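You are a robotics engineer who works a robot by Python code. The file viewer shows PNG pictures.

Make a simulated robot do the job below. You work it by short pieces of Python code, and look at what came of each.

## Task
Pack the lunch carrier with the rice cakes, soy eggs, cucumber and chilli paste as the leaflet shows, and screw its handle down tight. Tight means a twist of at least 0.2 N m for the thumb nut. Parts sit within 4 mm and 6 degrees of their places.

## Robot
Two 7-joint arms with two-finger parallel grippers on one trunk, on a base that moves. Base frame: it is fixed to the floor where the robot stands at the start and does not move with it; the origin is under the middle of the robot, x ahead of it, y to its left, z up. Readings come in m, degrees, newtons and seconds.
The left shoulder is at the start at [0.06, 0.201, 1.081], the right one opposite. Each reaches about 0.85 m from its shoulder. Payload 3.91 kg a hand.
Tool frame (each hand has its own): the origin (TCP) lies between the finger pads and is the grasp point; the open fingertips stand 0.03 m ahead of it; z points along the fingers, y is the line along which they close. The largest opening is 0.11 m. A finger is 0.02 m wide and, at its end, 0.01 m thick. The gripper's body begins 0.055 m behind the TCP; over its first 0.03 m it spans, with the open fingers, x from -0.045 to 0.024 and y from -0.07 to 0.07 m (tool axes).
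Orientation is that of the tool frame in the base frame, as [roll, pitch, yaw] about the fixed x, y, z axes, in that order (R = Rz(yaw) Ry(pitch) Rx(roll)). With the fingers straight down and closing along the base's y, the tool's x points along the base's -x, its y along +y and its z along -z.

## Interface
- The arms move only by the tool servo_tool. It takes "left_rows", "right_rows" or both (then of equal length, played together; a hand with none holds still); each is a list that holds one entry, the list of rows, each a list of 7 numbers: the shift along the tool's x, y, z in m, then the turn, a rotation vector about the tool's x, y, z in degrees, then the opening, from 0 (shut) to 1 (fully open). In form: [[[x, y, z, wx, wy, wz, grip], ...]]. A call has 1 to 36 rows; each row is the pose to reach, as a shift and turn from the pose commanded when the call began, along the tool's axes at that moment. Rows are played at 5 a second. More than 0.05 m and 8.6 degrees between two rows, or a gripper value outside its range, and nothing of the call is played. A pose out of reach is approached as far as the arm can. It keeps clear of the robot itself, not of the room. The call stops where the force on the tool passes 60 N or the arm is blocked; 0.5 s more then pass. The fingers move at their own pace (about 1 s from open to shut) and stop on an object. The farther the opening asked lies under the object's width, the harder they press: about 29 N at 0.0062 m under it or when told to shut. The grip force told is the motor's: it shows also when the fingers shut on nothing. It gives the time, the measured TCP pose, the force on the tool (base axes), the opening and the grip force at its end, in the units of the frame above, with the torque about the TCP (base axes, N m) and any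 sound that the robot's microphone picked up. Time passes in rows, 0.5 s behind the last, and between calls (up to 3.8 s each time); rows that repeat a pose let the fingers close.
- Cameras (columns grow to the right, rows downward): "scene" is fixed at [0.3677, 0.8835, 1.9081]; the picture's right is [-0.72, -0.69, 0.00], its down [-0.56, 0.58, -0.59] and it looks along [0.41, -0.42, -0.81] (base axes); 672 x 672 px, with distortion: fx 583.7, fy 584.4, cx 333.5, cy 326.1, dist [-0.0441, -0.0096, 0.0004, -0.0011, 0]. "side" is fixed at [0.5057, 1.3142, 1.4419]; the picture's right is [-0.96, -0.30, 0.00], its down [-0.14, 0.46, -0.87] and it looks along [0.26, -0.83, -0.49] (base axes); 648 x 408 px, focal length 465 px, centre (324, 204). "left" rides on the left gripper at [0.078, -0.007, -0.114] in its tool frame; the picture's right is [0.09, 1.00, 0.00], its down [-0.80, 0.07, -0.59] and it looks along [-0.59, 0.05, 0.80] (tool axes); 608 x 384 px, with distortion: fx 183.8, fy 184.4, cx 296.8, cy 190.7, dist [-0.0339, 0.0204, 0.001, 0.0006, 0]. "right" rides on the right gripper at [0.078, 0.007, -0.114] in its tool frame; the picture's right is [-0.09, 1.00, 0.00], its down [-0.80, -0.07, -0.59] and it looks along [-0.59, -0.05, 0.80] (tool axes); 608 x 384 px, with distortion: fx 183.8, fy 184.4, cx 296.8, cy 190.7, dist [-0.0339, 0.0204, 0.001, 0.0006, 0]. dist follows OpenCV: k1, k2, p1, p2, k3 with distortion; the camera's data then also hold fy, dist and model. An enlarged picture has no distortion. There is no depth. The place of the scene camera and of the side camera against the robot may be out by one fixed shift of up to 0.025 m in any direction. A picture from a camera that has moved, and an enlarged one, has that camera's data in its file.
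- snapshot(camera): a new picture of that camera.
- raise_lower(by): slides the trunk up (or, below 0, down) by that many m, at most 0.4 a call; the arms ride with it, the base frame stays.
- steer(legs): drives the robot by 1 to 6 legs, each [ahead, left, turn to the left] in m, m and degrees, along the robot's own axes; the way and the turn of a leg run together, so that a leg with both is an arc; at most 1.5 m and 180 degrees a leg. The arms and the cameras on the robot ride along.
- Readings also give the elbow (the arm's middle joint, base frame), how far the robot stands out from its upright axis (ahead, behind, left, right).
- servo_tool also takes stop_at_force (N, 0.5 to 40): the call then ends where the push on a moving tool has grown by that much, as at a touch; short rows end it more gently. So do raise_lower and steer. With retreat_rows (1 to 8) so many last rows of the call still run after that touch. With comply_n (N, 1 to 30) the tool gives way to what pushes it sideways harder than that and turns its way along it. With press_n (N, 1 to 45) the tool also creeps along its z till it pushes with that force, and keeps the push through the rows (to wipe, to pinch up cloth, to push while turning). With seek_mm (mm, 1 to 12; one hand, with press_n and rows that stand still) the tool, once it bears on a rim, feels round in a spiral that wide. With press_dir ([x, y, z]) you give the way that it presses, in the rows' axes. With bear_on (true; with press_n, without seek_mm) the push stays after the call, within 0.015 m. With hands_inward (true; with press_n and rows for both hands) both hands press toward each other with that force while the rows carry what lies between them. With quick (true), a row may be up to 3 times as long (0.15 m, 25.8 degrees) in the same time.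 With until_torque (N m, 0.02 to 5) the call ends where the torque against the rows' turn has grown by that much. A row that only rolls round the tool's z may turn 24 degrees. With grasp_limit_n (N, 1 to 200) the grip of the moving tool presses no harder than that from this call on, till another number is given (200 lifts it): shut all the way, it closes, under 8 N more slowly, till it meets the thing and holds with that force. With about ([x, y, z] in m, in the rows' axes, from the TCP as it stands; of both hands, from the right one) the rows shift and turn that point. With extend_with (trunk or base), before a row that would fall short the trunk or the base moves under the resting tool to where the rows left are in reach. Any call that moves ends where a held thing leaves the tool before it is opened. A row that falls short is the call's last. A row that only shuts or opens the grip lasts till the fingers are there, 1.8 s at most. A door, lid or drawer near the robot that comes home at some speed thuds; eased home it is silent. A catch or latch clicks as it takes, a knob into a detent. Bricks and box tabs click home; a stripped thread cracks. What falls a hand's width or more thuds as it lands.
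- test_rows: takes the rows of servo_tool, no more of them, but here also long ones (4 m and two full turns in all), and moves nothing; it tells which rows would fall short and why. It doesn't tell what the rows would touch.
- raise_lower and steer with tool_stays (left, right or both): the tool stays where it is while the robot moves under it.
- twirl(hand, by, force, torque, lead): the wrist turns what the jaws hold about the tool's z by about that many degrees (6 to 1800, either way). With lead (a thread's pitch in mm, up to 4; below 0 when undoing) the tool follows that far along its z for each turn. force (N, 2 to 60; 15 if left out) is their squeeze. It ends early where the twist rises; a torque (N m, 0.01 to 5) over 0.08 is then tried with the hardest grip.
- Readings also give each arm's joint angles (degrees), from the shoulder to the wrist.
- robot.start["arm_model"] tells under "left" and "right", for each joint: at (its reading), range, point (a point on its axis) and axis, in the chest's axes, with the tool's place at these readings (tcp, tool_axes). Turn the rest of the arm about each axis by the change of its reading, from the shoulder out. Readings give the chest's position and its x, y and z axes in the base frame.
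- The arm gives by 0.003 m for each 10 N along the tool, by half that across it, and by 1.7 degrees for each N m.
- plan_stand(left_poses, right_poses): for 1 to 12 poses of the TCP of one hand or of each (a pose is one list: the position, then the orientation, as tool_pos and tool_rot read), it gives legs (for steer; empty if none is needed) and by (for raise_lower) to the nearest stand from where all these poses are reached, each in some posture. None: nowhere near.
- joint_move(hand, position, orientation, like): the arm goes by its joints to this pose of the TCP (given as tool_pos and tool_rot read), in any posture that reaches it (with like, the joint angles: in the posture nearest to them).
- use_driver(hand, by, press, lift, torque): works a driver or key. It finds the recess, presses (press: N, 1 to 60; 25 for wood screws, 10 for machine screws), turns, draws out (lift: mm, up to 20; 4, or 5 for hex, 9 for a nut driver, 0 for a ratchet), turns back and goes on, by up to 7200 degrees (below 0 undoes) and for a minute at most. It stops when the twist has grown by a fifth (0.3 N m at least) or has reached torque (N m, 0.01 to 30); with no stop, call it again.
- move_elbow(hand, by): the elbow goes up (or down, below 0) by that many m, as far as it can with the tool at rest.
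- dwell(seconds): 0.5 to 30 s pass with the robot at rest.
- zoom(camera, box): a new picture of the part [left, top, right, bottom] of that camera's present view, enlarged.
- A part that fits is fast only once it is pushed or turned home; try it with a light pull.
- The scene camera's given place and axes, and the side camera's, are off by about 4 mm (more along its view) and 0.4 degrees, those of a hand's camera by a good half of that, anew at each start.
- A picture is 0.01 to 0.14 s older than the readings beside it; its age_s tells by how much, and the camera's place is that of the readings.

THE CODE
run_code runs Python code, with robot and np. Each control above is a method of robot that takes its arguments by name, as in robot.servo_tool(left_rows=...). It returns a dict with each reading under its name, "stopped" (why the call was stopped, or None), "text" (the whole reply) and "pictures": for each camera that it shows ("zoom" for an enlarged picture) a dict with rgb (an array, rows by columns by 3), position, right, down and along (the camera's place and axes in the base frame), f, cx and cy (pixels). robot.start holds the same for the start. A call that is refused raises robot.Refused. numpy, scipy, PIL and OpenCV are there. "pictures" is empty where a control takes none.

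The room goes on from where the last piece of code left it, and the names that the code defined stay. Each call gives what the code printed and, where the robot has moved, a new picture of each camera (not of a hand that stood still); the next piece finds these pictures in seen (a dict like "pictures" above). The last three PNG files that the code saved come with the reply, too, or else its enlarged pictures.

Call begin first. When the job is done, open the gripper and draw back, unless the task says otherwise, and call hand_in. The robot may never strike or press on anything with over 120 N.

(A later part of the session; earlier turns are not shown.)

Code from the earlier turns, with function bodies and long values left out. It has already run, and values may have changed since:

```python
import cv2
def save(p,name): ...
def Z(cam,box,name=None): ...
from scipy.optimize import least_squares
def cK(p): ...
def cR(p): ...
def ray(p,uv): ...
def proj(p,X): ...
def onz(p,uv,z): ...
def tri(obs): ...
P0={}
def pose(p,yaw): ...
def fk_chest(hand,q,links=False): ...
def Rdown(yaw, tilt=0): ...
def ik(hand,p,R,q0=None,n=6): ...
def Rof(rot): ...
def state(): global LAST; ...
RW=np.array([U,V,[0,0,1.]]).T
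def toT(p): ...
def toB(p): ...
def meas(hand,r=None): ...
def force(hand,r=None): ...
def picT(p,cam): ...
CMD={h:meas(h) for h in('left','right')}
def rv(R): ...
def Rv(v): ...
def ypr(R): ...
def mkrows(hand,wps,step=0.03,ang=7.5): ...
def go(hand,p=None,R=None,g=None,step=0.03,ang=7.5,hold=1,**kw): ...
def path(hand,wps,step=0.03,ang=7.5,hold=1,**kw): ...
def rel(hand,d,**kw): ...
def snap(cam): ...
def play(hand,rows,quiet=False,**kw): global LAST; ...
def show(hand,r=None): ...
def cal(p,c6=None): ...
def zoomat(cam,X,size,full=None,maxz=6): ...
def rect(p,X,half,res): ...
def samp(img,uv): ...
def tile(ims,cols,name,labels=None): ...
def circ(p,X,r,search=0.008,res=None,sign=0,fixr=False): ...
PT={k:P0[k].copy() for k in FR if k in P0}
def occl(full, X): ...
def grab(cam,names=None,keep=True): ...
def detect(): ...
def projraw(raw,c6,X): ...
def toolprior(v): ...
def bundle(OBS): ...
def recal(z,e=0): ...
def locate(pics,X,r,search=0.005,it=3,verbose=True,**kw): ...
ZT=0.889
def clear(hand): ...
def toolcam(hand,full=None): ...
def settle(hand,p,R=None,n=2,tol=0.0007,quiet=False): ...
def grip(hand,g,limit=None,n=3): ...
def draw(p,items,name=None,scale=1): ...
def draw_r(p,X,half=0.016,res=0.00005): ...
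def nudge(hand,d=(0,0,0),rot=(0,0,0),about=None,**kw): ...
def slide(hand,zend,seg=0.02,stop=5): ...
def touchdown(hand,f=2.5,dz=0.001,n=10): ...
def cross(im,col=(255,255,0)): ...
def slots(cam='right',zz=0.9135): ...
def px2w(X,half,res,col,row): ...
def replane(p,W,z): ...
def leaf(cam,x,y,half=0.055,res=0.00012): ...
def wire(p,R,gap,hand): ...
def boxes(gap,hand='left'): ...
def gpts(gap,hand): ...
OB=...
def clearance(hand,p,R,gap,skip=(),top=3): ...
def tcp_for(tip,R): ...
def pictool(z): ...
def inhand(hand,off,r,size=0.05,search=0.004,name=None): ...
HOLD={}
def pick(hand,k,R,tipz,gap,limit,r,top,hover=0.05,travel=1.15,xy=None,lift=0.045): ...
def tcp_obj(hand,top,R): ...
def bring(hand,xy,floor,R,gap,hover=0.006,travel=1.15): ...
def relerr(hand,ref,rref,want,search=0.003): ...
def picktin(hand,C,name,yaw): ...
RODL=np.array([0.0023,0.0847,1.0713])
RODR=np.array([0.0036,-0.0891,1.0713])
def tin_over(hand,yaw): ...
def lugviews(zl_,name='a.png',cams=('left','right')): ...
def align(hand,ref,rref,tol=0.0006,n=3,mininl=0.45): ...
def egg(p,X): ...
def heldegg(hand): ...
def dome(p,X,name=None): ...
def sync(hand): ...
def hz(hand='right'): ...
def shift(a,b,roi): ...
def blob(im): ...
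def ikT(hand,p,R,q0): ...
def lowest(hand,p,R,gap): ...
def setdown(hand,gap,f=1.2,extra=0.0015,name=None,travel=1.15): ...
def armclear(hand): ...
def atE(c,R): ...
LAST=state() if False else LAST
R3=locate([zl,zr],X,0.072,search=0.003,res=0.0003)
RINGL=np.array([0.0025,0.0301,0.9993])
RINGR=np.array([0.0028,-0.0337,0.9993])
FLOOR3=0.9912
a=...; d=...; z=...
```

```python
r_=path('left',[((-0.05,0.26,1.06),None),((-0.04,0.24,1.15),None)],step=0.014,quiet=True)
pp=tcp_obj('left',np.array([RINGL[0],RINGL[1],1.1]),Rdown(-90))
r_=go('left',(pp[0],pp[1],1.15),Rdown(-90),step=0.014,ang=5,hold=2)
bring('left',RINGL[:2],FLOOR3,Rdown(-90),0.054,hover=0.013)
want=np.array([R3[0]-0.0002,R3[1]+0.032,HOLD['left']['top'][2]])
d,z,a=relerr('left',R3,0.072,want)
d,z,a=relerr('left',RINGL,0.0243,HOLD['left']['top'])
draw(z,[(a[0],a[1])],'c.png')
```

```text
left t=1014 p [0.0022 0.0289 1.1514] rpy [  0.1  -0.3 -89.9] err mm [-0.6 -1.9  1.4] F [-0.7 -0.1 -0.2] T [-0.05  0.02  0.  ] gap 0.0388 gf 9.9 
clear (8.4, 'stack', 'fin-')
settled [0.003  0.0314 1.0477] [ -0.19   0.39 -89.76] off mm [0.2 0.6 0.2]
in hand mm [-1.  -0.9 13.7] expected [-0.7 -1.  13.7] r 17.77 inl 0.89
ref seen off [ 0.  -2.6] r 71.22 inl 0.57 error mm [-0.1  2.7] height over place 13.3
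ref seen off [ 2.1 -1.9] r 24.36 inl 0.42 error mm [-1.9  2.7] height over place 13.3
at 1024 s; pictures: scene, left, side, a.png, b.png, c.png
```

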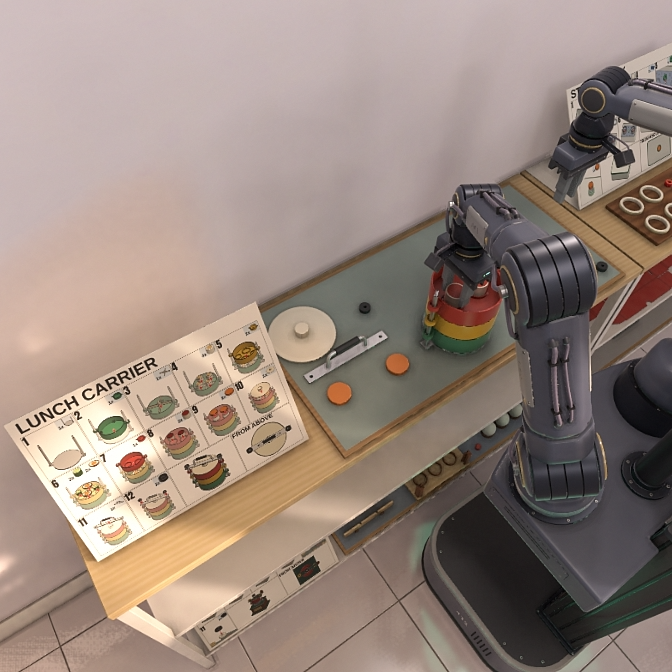

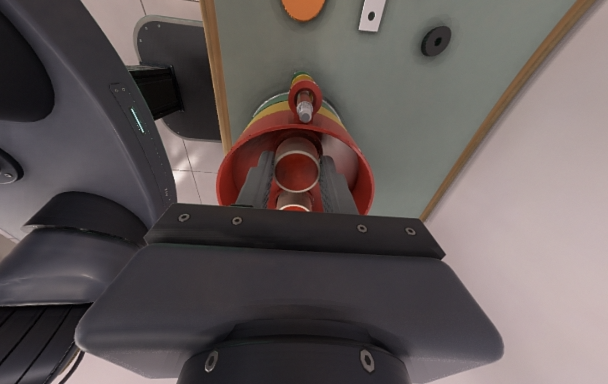

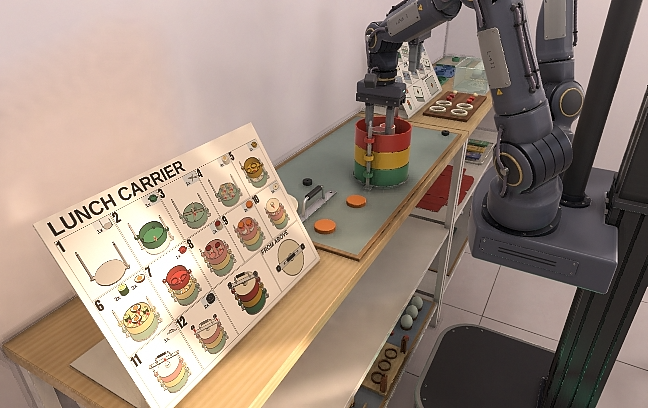

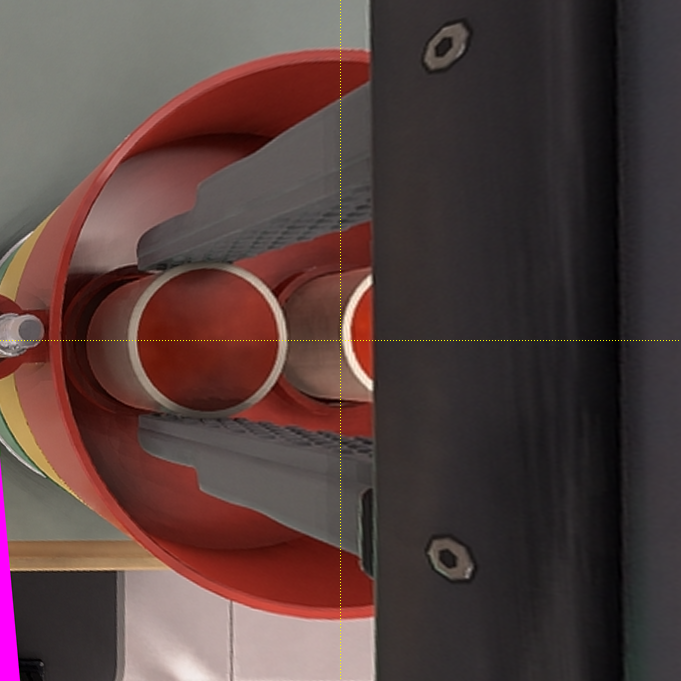

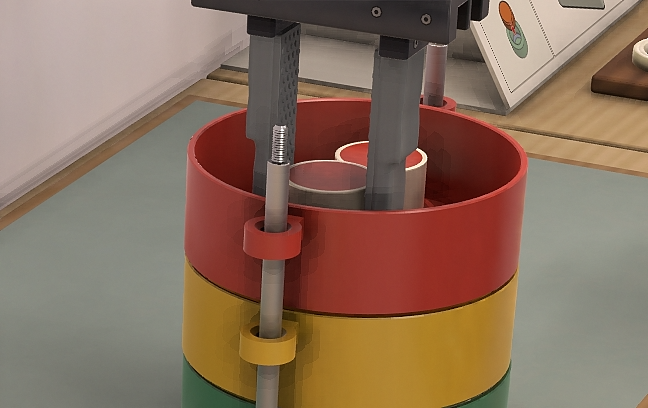

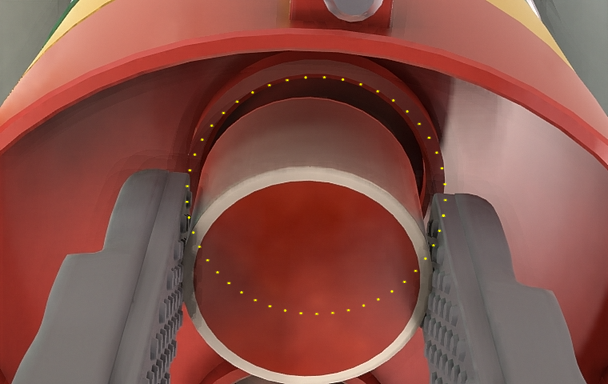

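```python
LUGL=np.array([R3[0]-0.0005,R3[1]+0.087,1.0302])
want=np.array([R3[0]-0.0002,R3[1]+0.032,HOLD['left']['top'][2]])
d,z,a=relerr('left',LUGL,0.0115,want)
i1=draw(z,[(a[0],a[1])])
full=cal(snap('left'));p2,R2=pictool(full);X=p2+R2@HOLD['left']['off']
z=zoomat('left',RINGL,0.06,full)
sh=(a[0]-LUGL)*[1,1,0]
rg=np.array([want[0],want[1],0.9993])+sh
i2=draw(z,[(rg,0.0243),(X,0.018,(0,255,0)),(X-[0,0,0.0296],0.02,(0,255,255))])
tile([i1,i2],1,'a.png')
```

```text
ref seen off [ 1.4 -0.2] r 11.4 inl 0.8 error mm [-1.5  0.3] height over place 13.3
at 1024 s; pictures: a.png
```

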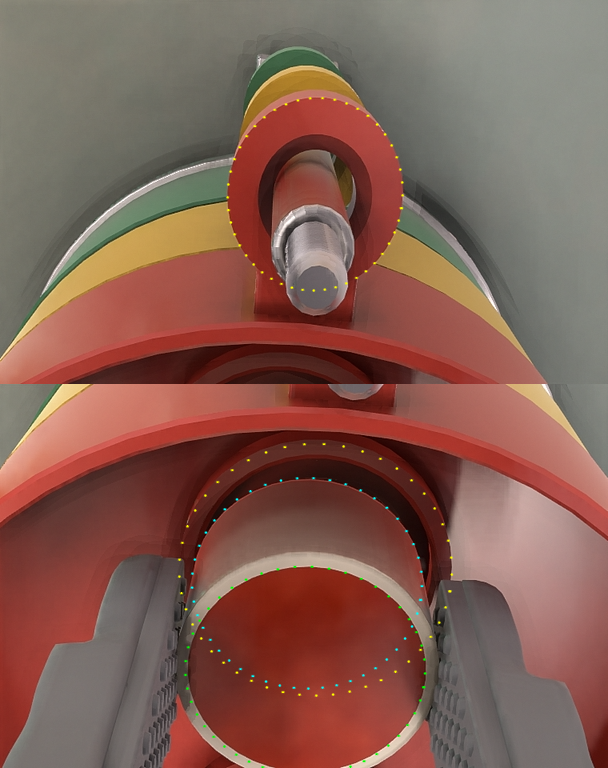

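```python
rel('left',(0.0012,-0.0002,-0.002),hold=3,quiet=True)
d,z,a=relerr('left',LUGL,0.0115,want)
if np.abs(d).max()>0.0007:
    rel('left',(-0.8*d[0],-0.8*d[1],-0.001),hold=3,quiet=True)
    d,z,a=relerr('left',LUGL,0.0115,want)
if np.abs(d).max()<0.001:
    r_=rel('left',(0,0,-0.006),step=0.002,stop_at_force=2.5,hold=3)
    if not r_['stopped']:
        d,z,a=relerr('left',LUGL,0.0115,want)
        setdown('left',0.052,f=1.8,extra=0.003)
```

```text
ref seen off [-0.1 -0.3] r 11.45 inl 0.81 error mm [-0.9 -0.5] height over place 11.9
ref seen off [0.8 0.4] r 11.29 inl 0.81 error mm [-0.3 -0.4] height over place 9.0
left t=1027 p [0.0039 0.0315 1.0393] rpy [ -0.1   0.3 -89.8] err mm [-0.9 -1.3  1.4] F [0.4 0.2 0.1] T [0.01 0.03 0.01] gap 0.0388 gf 10.1 
ref seen off [-0.  -1.4] r 11.39 inl 0.8 error mm [0.1 0.6] height over place 4.4
left t=1029 p [0.0034 0.0321 1.0357] rpy [ -0.1   0.3 -89.8] err mm [0. 0. 0.] F [ 0.3  0.2 -0.4] T [-0.01  0.02  0.02] gap 0.0388 gf 10.3 STOP stopped in row 4 (left hand): the force on the tool changed by as much as was asked; the commanded pose now lies on the row's line, as far along as the tool got
   > stopped in row 4 (left hand): the force on the tool changed by as much as was asked; the commanded pose now lies on the row's line, as far along as the tool got
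  dz 2.0 F -1.3;  dz 1.8 F 0.3;  dz 1.1 F 4.1;
left t=1031 p [0.0032 0.0316 1.0354] rpy [ -0.1   0.3 -89.9] err mm [-0.2 -0.5  1.1] F [0.1 0.9 5. ] T [-0.08  0.01 -0.04] gap 0.0388 gf 10.1 
left t=1033 p [0.0034 0.0319 1.0355] rpy [ -0.3   0.4 -89.8] err mm [-0.1 -0.2  1.2] F [-0.9  0.  -0.2] T [-0.03 -0.02  0.03] gap 0.0516 gf 0.0 
left t=1035 p [0.0046 0.031  1.0747] rpy [ -0.3   0.4 -89.8] err mm [ 1.1 -1.1  0.4] F [ 0.1 -0.7 -0.6] T [ 0.02  0.01 -0.04] gap 0.0516 gf 0.1 
placed off mm [1.1 0.6] r 18.06 inl 1.0
at 1038 s; pictures: scene, left, side, a.png
```

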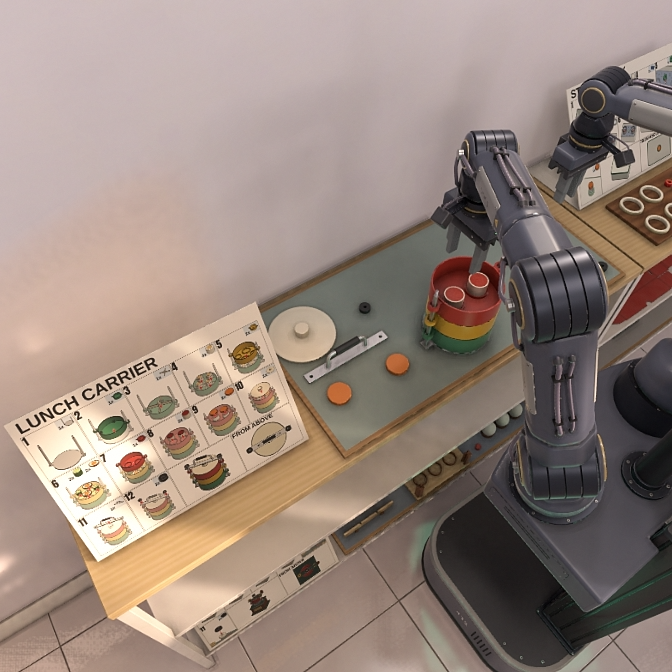

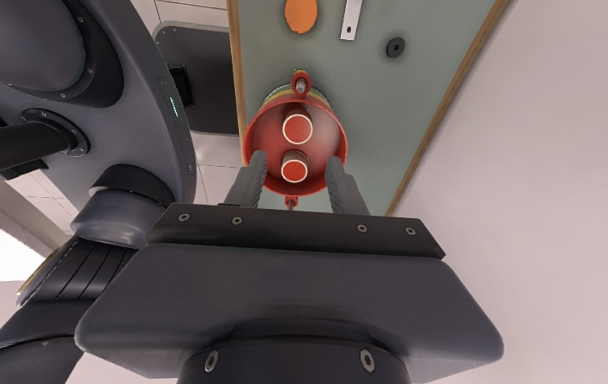

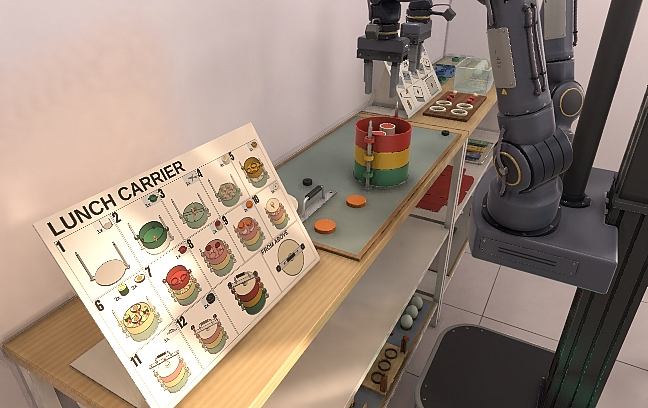

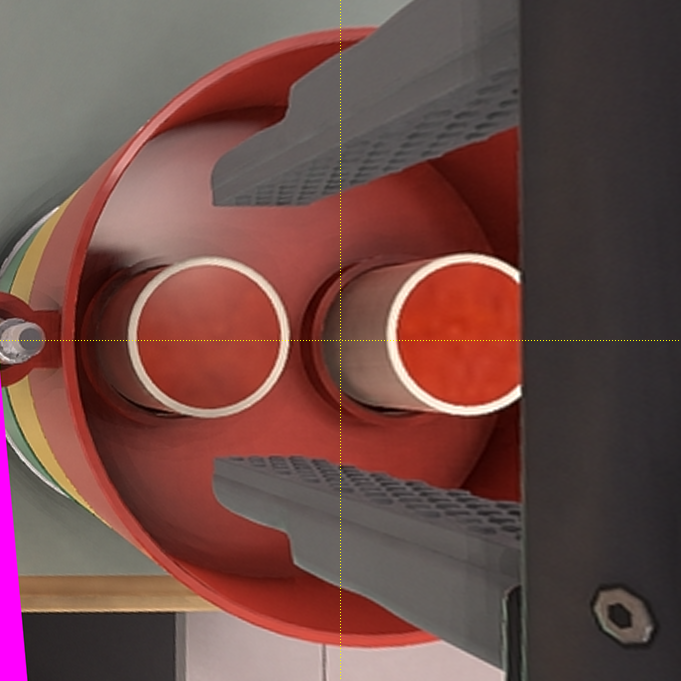

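```python
sync('left')
r_=go('left',(0.02,0.13,1.17),Rdown(0),step=0.025,hold=1);
r_=go('right',(0.02,-0.12,1.17),Rdown(0),step=0.025,hold=2)
sync('left');sync('right')
pl=cal(snap('left'));pr=cal(snap('right'))
def two(X,r,size,**kw):
    zl=zoomat('left',X,size,pl);zr=zoomat('right',X,size,pr);return locate([zl,zr],X,r,**kw)
R3b=two(R3,0.072,0.17,search=0.003,res=0.0003)
CUPL=two([RINGL[0],RINGL[1],1.0215],0.018,0.06,search=0.003);CUPR=two([RINGR[0],RINGR[1],1.0215],0.018,0.06,search=0.003)
print('cups from the rim centre mm',np.round((CUPL-R3b)*1e3,1),np.round((CUPR-R3b)*1e3,1))
LUGL=two(LUGL,0.0115,0.04,search=0.003);LUGR=two([R3[0]+0.0005,R3[1]-0.087,1.0302],0.0115,0.04,search=0.003)
for k in('cap1','cap2'):
    X=P0[k];z=zoomat('left',X,0.07,pl);zs=zoomat('side',X,0.07);zc=zoomat('scene',X,0.07);print(k,X,circ(z,X,0.0235,0.004))
    PT[k]=locate([z,zs],X,0.0235,search=0.003)
save(zoomat('side',PT['cap1'],0.06),'a.png')
OB['cupL']=(CUPL[0],CUPL[1],0,0.02,1.022);OB['cupR']=(CUPR[0],CUPR[1],0,0.02,1.022)
```

```text
left t=1041 p [0.0222 0.1281 1.1698] rpy [-0.   0.   0.3] err mm [ 2.2 -1.9 -0.2] F [-0.   0.5 -0.9] T [-0.02 -0.04 -0.02] gap 0.0516 gf 0.0 
right t=1043 p [ 0.02   -0.1194  1.1692] rpy [-0.2 -0.1  0.1] err mm [ 0.   0.6 -0.8] F [-0.7 -0.   0.4] T [0.01 0.01 0.01] gap 0.0223 gf 0.2 
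[ 0.0031 -0.0025  1.0328] miss mm [0.42 0.42] r [71.74 71.68] inl [0.81 0.89]
[0.0035 0.0298 1.0216] miss mm [0.44 0.44] r [17.83 17.79] inl [1. 1.]
[ 0.0041 -0.0342  1.0217] miss mm [0.41 0.41] r [17.84 17.8 ] inl [1. 1.]
cups from the rim centre mm [  0.4  32.3 -11.2] [  1.  -31.7 -11.1]
[0.0022 0.085  1.0278] miss mm [1.27 1.27] r [11.49 11.55] inl [0.49 0.56]
[ 0.0033 -0.0892  1.0296] miss mm [0.4 0.4] r [11.47 11.49] inl [0.49 0.61]
cap1 [0.0063 0.3015 0.899 ] (array([0.0055, 0.2986, 0.899 ]), np.float64(0.02348863527381358), np.float64(6.996973879821895e-05), np.float64(1.0))
[0.0065 0.2997 0.8973] miss mm [0.8 0.8] r [23.59 23.89] inl [1. 1.]
cap2 [-0.0041  0.1648  0.8989] (array([-0.0049,  0.1626,  0.8989]), np.float64(0.023497110339541313), np.float64(5.5024094842491886e-05), np.float64(1.0))
[-0.004   0.163   0.8976] miss mm [0.75 0.75] r [23.57 23.94] inl [1. 1.]
at 1043 s; pictures: scene, right, left, side, a.png
```

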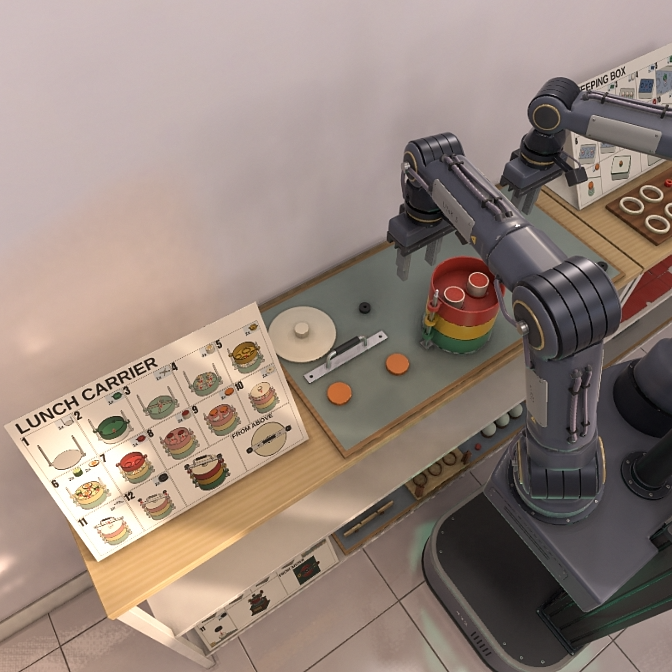

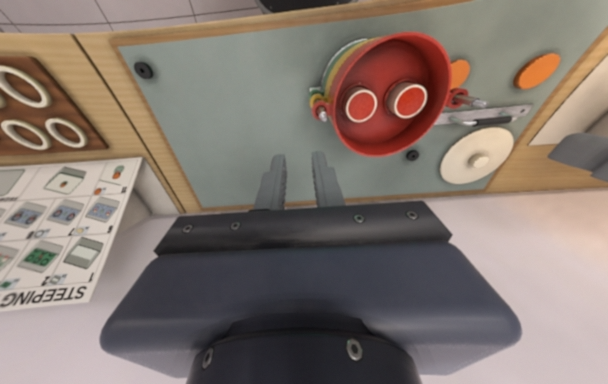

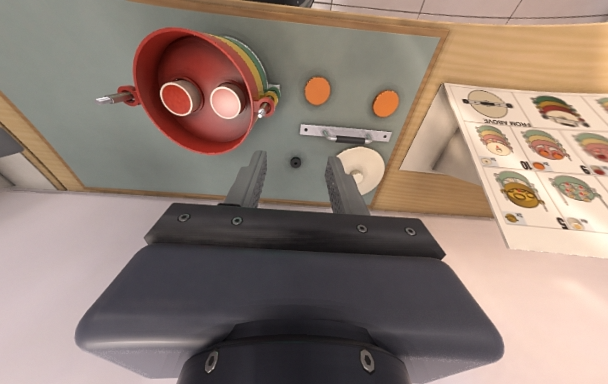

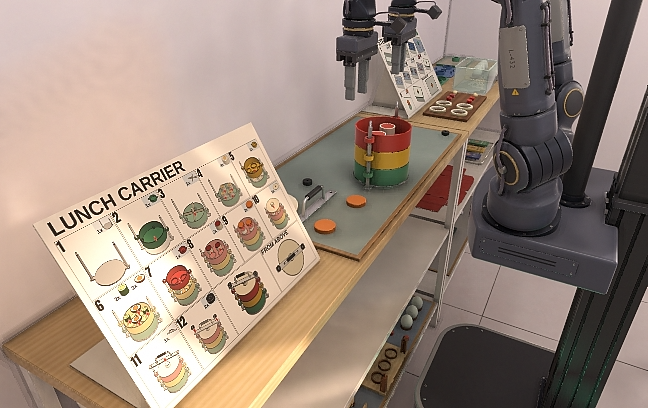

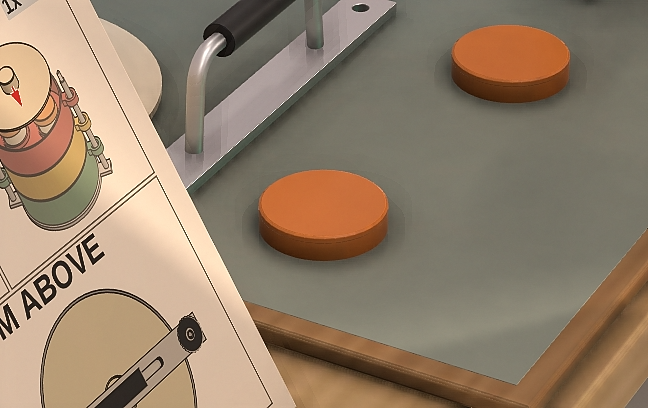

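```python
def picklow(hand,k,R,gap,limit,r,top,hover=0.045,travel=1.15,lift=0.035,up=0.0008):
    xy=PT[k][:2].copy()
    p=tcp_for((xy[0],xy[1],ZT+0.004),R);c=clearance(hand,p-[0,0,0.004],R,gap,skip=(k,));print('clear',c);assert c[0][0]>2.5
    cur=CMD[hand][0]
    path(hand,[((cur[0],cur[1],max(cur[2],travel)),None,gap/0.11),((p[0],p[1],travel),R)],step=0.035,quiet=True)
    r_=go(hand,p+[0,0,hover],step=0.02,hold=2,quiet=True,stop_at_force=None) if False else go(hand,p+[0,0,hover],step=0.02,hold=2,quiet=True);assert not r_['stopped']
    z=zoomat(hand,(xy[0],xy[1],top),r*2.8);a=circ(z,(xy[0],xy[1],top),r,0.004);print('seen off mm',np.round((a[0][:2]-xy)*1e3,1),round(a[3],2))
    assert np.linalg.norm(a[0][:2]-xy)<0.004 and a[3]>0.5
    xy=(xy+a[0][:2])/2;p=tcp_for((xy[0],xy[1],ZT+0.004),R)
    settle(hand,p+[0,0,hover],R,n=1,quiet=True)
    r_=rel(hand,(0,0,-hover),step=0.005,stop_at_force=3,hold=2,quiet=True);assert not r_['stopped']
    settle(hand,p,R,n=1)
    touchdown(hand,f=1.6,dz=0.0008,n=9)
    F=force(hand)[0][2]
    rel(hand,(0,0,up+max(F,0)*0.0003),hold=3)
    grip(hand,0.0,limit=limit,n=7)
    pm,Rm=toolcam(hand);off=Rm.T@(np.array([xy[0],xy[1],top])-pm)
    o0=inhand(hand,off,r,size=r*2.8)
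    rel(hand,(0,0,lift),step=0.006,hold=2)
    o=inhand(hand,o0,r,size=r*2.8,name='a.png');HOLD[hand]=dict(k=k,off=o,r=r,h=top-ZT)
    OB.pop(k,None)
PT['cap1']=np.array([0.0063,0.3003,0.8988]);PT['cap2']=np.array([-0.0042,0.1637,0.8988])
OB['lugL']=(RODL[0],RODL[1],0,0.0125,1.031);OB['lugR']=(RODR[0],RODR[1],0,0.0125,1.031)
r_=go('right',(0.02,-0.25,1.15),Rdown(0),step=0.025,hold=1,quiet=True)
picklow('left','cap2',Rdown(-90),0.062,14,0.0235,0.8988)
print(clear('left'));save(zoomat('side',toolcam('left')[0]-[0,0,0.025],0.07),'b.png')
```

```text
clear [(19.2, 'bar', 'tip+'), (20.5, 'lugL', 'box'), (25.2, 'grip0', 'fin+')]
seen off mm [-0.4  1.9] 1.0
settled [-0.0048  0.1652  0.923 ] [  0.12  -0.05 -90.03] off mm [-0.3  0.6  0. ]
touchdown after 9 steps; F0 0.8
left t=1063 p [-0.0037  0.1647  0.9174] rpy [  0.    0.  -90.1] err mm [-0.   1.   2.1] F [1.1 0.7 4.5] T [ 0.02  0.13 -0.02] gap 0.0617 gf 0.1 
left t=1064 p [-0.0046  0.1647  0.9188] rpy [  0.1   0.  -90.1] err mm [-0.9  1.1  1.3] F [-0.1 -0.1  0.3] T [ 0.02  0.   -0.01] gap 0.0615 gf 0.0 
left t=1066 p [-0.0043  0.1646  0.9167] rpy [ -0.1  -0.1 -90. ] err mm [-0.7  0.9 -0.8] F [-0.9 -0.5  0.5] T [ 0.   -0.01  0.  ] gap 0.0464 gf 12.6 
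in hand mm [ 0.5 -0.8 19.4] expected [ 0.2 -0.8 19.4] r 23.87 inl 0.72
left t=1068 p [-0.0043  0.1642  0.9535] rpy [  0.   -0.1 -90. ] err mm [-0.6  0.5  1. ] F [ 0.9 -0.2  0.1] T [-0.01  0.02  0.01] gap 0.0464 gf 12.5 
in hand mm [ 0.2 -0.7 19.4] expected [ 0.5 -0.8 19.4] r 23.59 inl 0.71
(array([-0.2209,  0.2109,  1.3818]), array([-0.0062,  0.1644,  1.1602]), array([-0.0059,  0.1645,  0.9552]))
at 1068 s; pictures: scene, right, left, side, a.png, b.png
```

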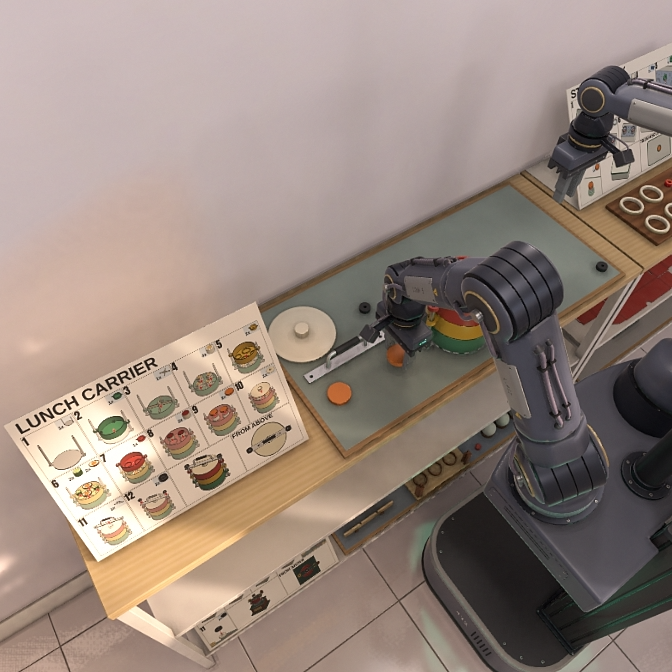

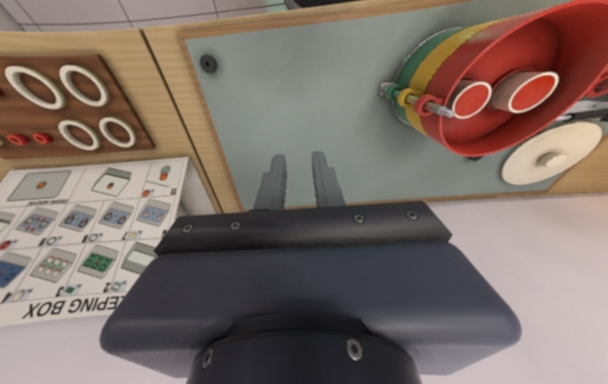

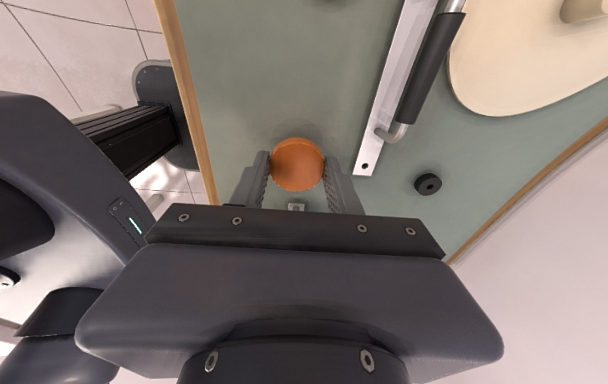

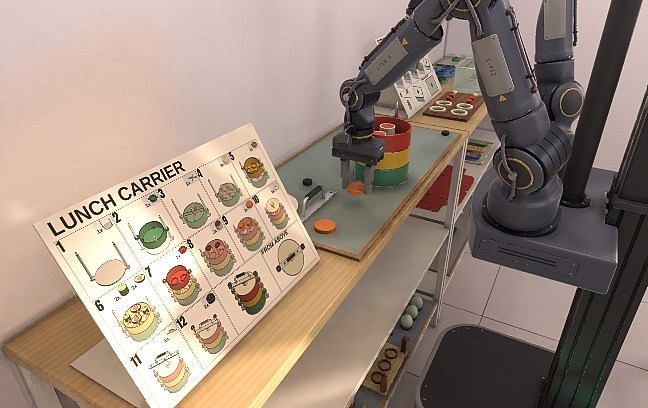

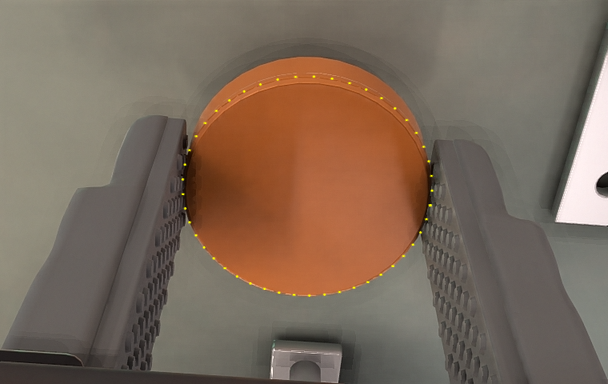

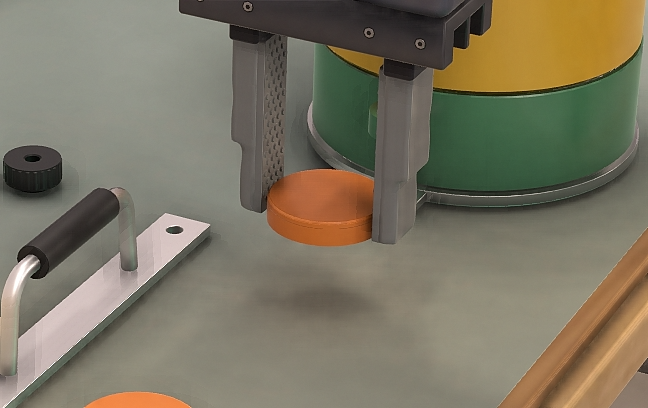

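```python
def capfit(hand,name='c.png'):
    H=HOLD[hand];full=cal(snap(hand));p2,R2=pictool(full);X=p2+R2@H['off']
    z=zoomat(hand,X,0.06,full);im=cv2.GaussianBlur(z['rgb'].astype(np.float32),(0,0),1.0)
    o=im[...,0]-im[...,2]  # orangeness
    ex=R2[:,0]*[1,1,0];ex/=np.linalg.norm(ex);ey=np.cross([0,0,1],ex)
    def edge(C,r,angs):
        out=[]
        for a in np.radians(angs):
            dv=np.cos(a)*ex+np.sin(a)*ey;t=np.arange(-0.002,0.002,0.00005)
            P=C+dv*(r+t)[:,None];pr=samp(o,proj(z,P)[None])[0];g=-np.gradient(pr);k=g.argmax();w=np.clip(g-0.5*g[k],0,None);out.append(C+dv*(r+(w*t).sum()/w.sum()))
        return np.array(out)
    A=edge(X-[0,0,0.0098],0.024,np.arange(-45,46,5));B=edge(X-[0,0,0.0005],0.0236,np.arange(135,226,5))
    f=lambda x:np.r_[np.linalg.norm(A[:,:2]-x[:2],axis=1)-0.024-x[2],np.linalg.norm(B[:,:2]-x[:2],axis=1)-0.0236-x[2]]*1e3
    s=least_squares(f,np.r_[X[:2],0],loss='cauchy',f_scale=0.1);Xn=np.r_[s.x[:2],X[2]];on=R2.T@(Xn-p2)
    print('cap by outline mm',np.round(on*1e3,2),'dr',round(s.x[2]*1e3,2),'rms',round(np.sqrt(np.mean(f(s.x)**2)),3))
    draw(z,[(Xn-[0,0,0.0098],0.024),(Xn-[0,0,0.0005],0.0236,(0,255,255))],name);return on
on=capfit('left')
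```

```text
cap by outline mm [-0.36 -0.7  19.41] dr -0.09 rms 0.036
at 1068 s; pictures: c.png
```

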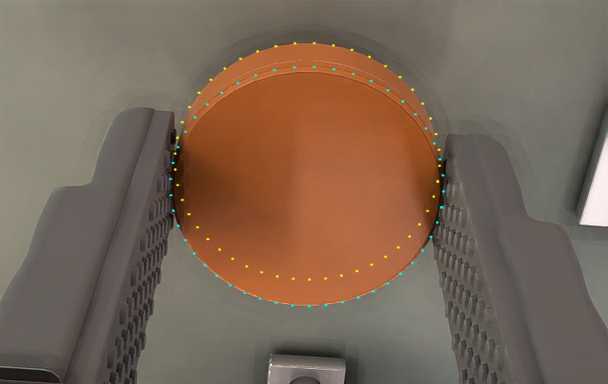

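```python
HOLD['left']['off']=on
def bringcap(hand,C,R,hover=0.012):
    H=HOLD[hand];top=np.array([C[0],C[1],1.0216+0.003]);p=tcp_obj(hand,top,R)
    c=min(clearance(hand,p+[0,0,h],R,0.06,top=1,skip=('cupL','cupR'))[0] for h in np.arange(0,0.16,0.01));print('clear',c);assert c[0]>2
    cur=CMD[hand][0]
    r_=go(hand,(p[0],p[1],1.14),R,step=0.014,ang=5,quiet=True,hold=2);assert not r_['stopped']
    settle(hand,(p[0],p[1],1.14),R,n=1,quiet=True)
    r_=rel(hand,(0,0,p[2]+0.03-1.14),step=0.006,stop_at_force=3,hold=2,quiet=True);assert not r_['stopped']
    settle(hand,p+[0,0,0.03],R,n=1,quiet=True)
    r_=rel(hand,(0,0,hover-0.03),step=0.004,stop_at_force=2.5,hold=2,quiet=True);assert not r_['stopped']
    settle(hand,p+[0,0,hover],R,n=2)
    H.update(p=p,R=R,top=top)
r_=path('left',[((-0.004,0.175,1.0),None),((-0.004,0.175,1.14),None)],step=0.012,quiet=True)
print(capfit('left'))
bringcap('left',CUPR,Rdown(-90))
d,z,a=relerr('left',CUPL,0.018,HOLD['left']['top'])
draw(z,[(a[0],a[1])],'a.png');save(zoomat('side',HOLD['left']['top'],0.08),'b.png');capfit('left')
```

```text
cap by outline mm [-0.42 -0.67 19.41] dr -0.05 rms 0.062
[-0.0004 -0.0007  0.0194]
clear (8.2, 'stack', 'fin+')
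settled [ 0.0036 -0.0332  1.0562] [ -0.01  -0.01 -90.01] off mm [-0.7  0.6  0.2]
ref seen off [-0.5 -0.1] r 17.85 inl 1.0 error mm [-0.9 -0.3] height over place 12.2
cap by outline mm [-0.39 -0.67 19.41] dr -0.07 rms 0.042
at 1083 s; pictures: scene, left, side, a.png, b.png, c.png
```

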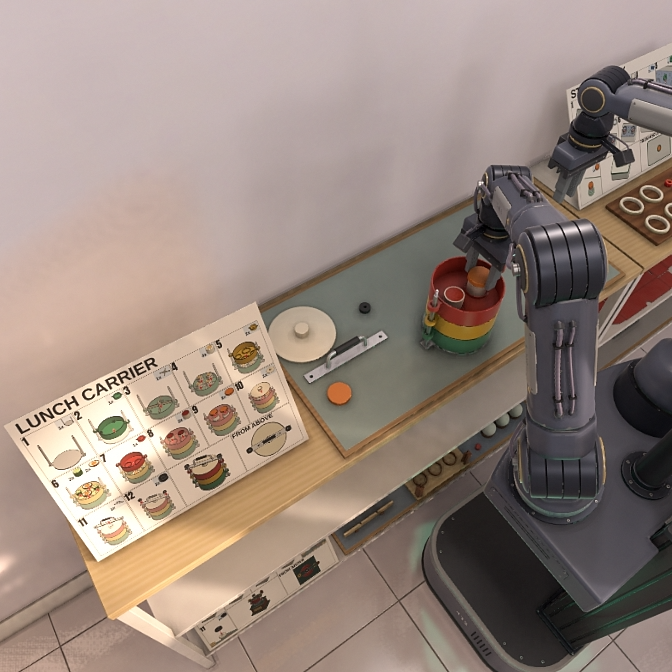

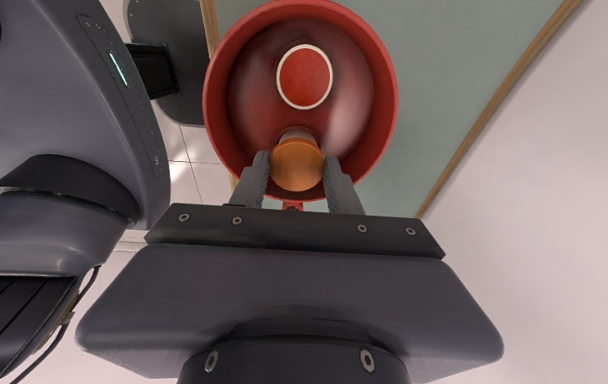

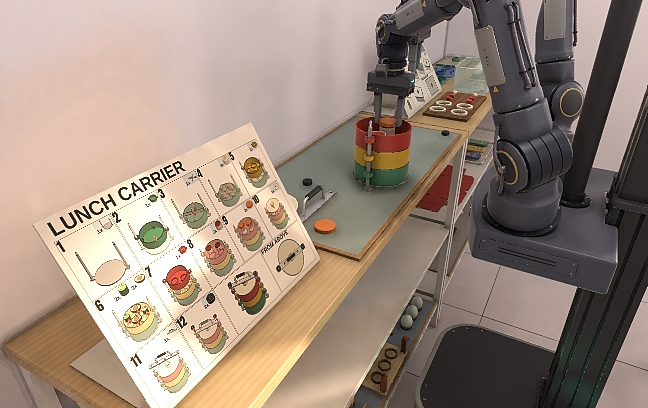

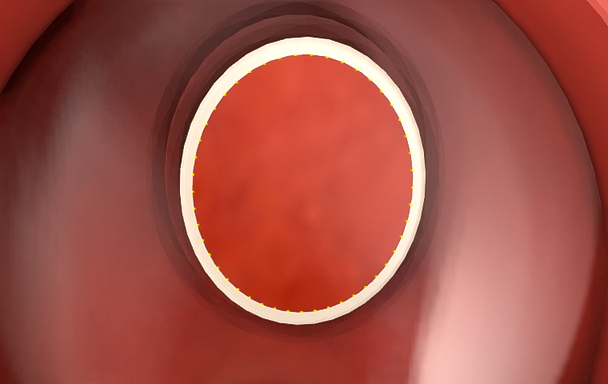

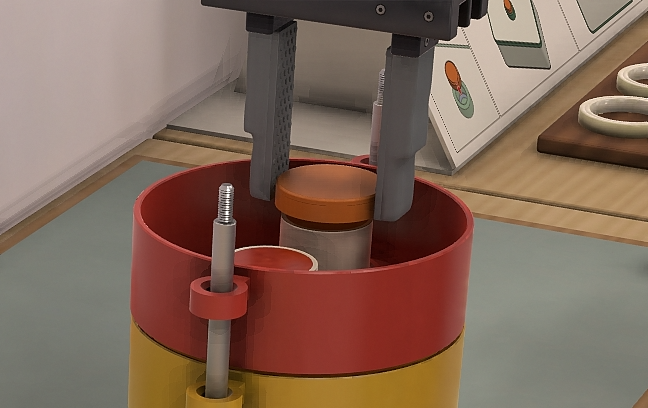

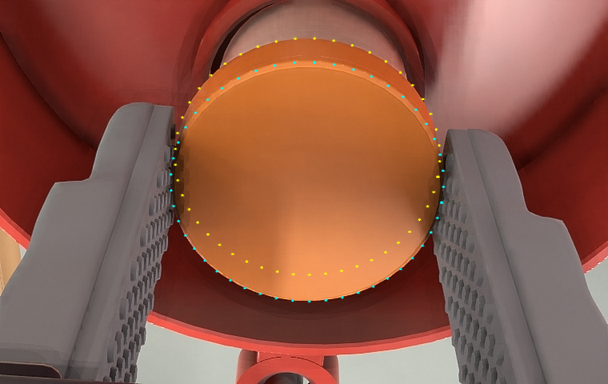

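```python
rel('left',(0.0008,0.0003,-0.002),hold=3,quiet=True)
d,z,a=relerr('left',CUPL,0.018,HOLD['left']['top'])
if np.abs(d).max()>0.0006:
    rel('left',(-0.8*d[0],-0.8*d[1],-0.001),hold=3,quiet=True)
    d,z,a=relerr('left',CUPL,0.018,HOLD['left']['top'])
def feel(hand,n,dz=0.001,f=2.5,F0=None):
    if F0 is None: state();F0=np.array(LAST[hand+'_mean force'])@RW
    for i in range(n):
        r=rel(hand,(0,0,-dz),hold=4,quiet=True);F=force(hand)[0]-F0
        pm,Rm=toolcam(hand);X=pm+Rm@HOLD[hand]['off']
        print('  top z %.4f'%X[2],'F',np.round(F,1),r['stopped'] or '',[l for l in r['text'].split('\n') if 'sound' in l.lower()])
        if F[2]>f: break
    return F0
F0=feel('left',14)
save(zoomat('side',HOLD['left']['top'],0.08),'b.png');capfit('left')
```

```text
ref seen off [0.3 0.6] r 17.92 inl 1.0 error mm [-0.2 -0.1] height over place 10.8
  top z 1.0339 F [0.  0.1 0.1]  []
  top z 1.0329 F [0.4 0.8 0.4]  []
  top z 1.0319 F [ 0.  -0.2  0.5]  []
  top z 1.0308 F [-0.3 -0.9 -0.6]  []
  top z 1.0303 F [-0.1 -1.1 -0.1]  []
  top z 1.0291 F [ 0.3 -0.2  0.8]  []
  top z 1.0282 F [0.6 0.  0.4]  []
  top z 1.0274 F [-0.1 -1.   0.3]  []
  top z 1.0267 F [-0.4 -0.6  0.9]  []
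  top z 1.0249 F [-0.6  0.5 -0.1]  []
  top z 1.0237 F [ 0.5 -0.1 -0.7]  []
  top z 1.0237 F [-2.3 -0.7  4.6]  []
cap by outline mm [-0.41 -0.66 19.41] dr -0.06 rms 0.037
at 1098 s; pictures: scene, left, side, b.png, c.png
```

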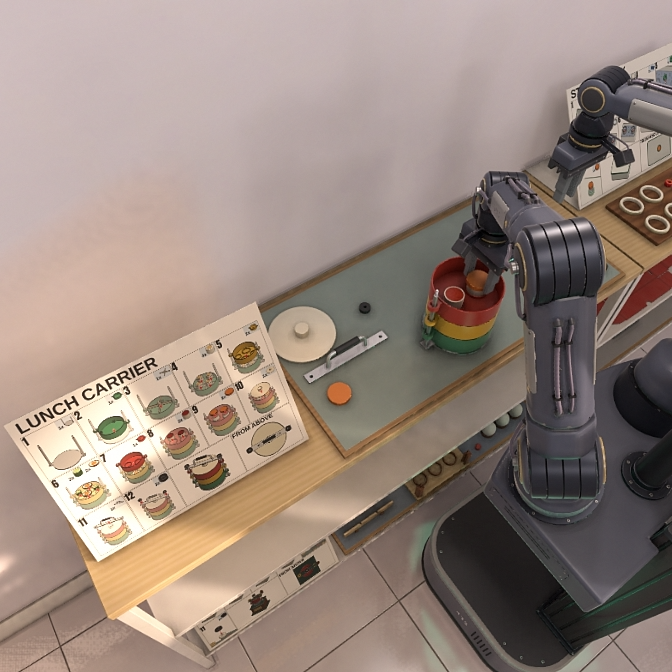

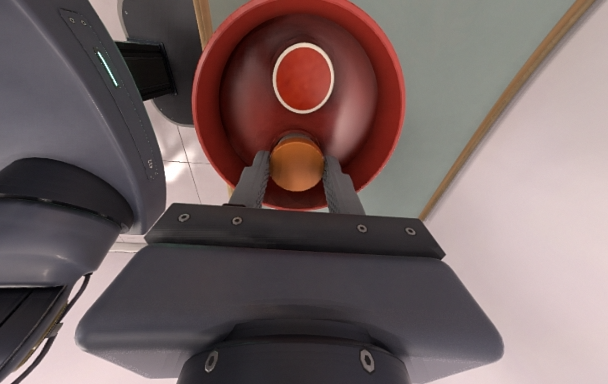

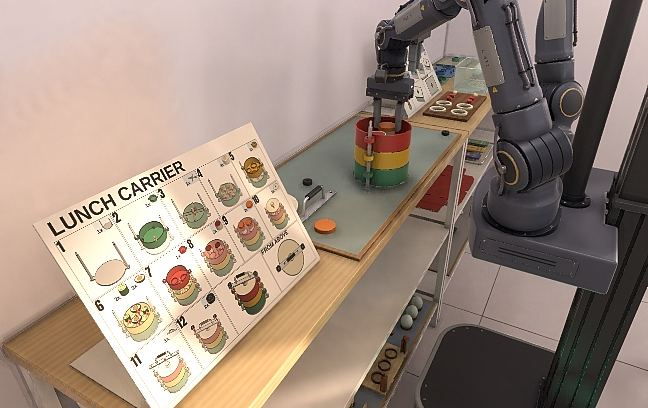

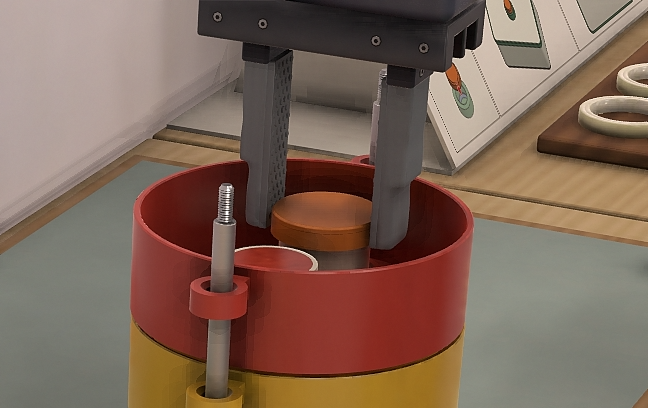

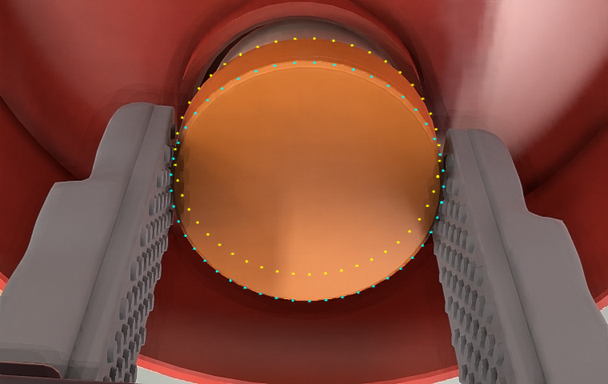

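```python
rel('left',(0,0,0.0006),hold=2,quiet=True)
grip('left',0.058/0.11,n=4)
r_=rel('left',(0,0,0.04),step=0.005,stop_at_force=3,hold=2);assert not r_['stopped']
full=cal(snap('left'));X=np.array([CUPR[0],CUPR[1],1.0238]);z=zoomat('left',X,0.07,full);a=circ(z,X,0.0235,0.004);print('cap off mm',np.round((a[0]-X)*1e3,1),a[1:])
draw(z,[(a[0],a[1])],'c.png')
r_=rel('left',(0,0,1.15-CMD['left'][0][2]),step=0.012,stop_at_force=4,quiet=True)
OB['cupR']=(CUPR[0],CUPR[1],0,0.024,1.0245);sync('left')
picklow('left','cap1',Rdown(-10),0.062,14,0.0235,0.8988)
HOLD['left']['off']=capfit('left','b.png')
```

```text
left t=1100 p [ 0.0045 -0.0341  1.0426] rpy [  0.1   0.  -90. ] err mm [ 0.2 -0.6  0.1] F [-0.2  0.3  0.1] T [-0.01  0.01  0.02] gap 0.0576 gf 0.1 
left t=1102 p [ 0.0042 -0.0343  1.0842] rpy [  0.1   0.  -90. ] err mm [-0.1 -0.7  1.7] F [-0.5  0.3 -0.7] T [0.04 0.01 0.  ] gap 0.0576 gf 0.1 
cap off mm [0.6 0.7 0. ] (np.float64(0.023725895690945745), np.float64(0.00017028656388163666), np.float64(0.7666666666666667))
clear [(37.4, 'leaflet', 'rail'), (46.2, 'grip9', 'box'), (46.8, 'grip8', 'box')]
seen off mm [0.3 0. ] 1.0
settled [0.0061 0.2999 0.9232] [-0.16  0.08 -9.89] off mm [-0.3 -0.4  0.2]
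touchdown after 9 steps; F0 1.3
left t=1123 p [0.0078 0.3    0.9167] rpy [-0.1  0.  -9.9] err mm [ 0.2  1.  -0.4] F [1.2 0.8 4.6] T [ 0.06 -0.03 -0.06] gap 0.0618 gf 0.1 
left t=1124 p [0.0078 0.3    0.9167] rpy [-0.1  0.  -9.9] err mm [ 0.2  1.  -2.6] F [ 1.7 -0.4  2.5] T [ 0.02 -0.05 -0.04] gap 0.0618 gf 0.2 
left t=1126 p [0.0075 0.3005 0.9168] rpy [-0.2 -0.1 -9.9] err mm [-0.1  1.4 -2.5] F [1.  0.9 2.2] T [-0.05 -0.05 -0.02] gap 0.0459 gf 13.1 
in hand mm [ 1.2 -0.8 19. ] expected [ 0.6 -0.4 19. ] r 23.84 inl 0.68
left t=1128 p [0.0065 0.2995 0.9537] rpy [-0.2  0.  -9.9] err mm [-1.1  0.4 -0.6] F [ 0.   0.4 -0.4] T [ 0.   -0.02  0.02] gap 0.0459 gf 12.9 
in hand mm [ 0.4 -0.7 19. ] expected [ 1.2 -0.8 19. ] r 23.27 inl 0.68
cap by outline mm [ 0.17 -0.73 18.97] dr -0.18 rms 0.042
at 1128 s; pictures: scene, left, side, c.png, a.png, b.png
```

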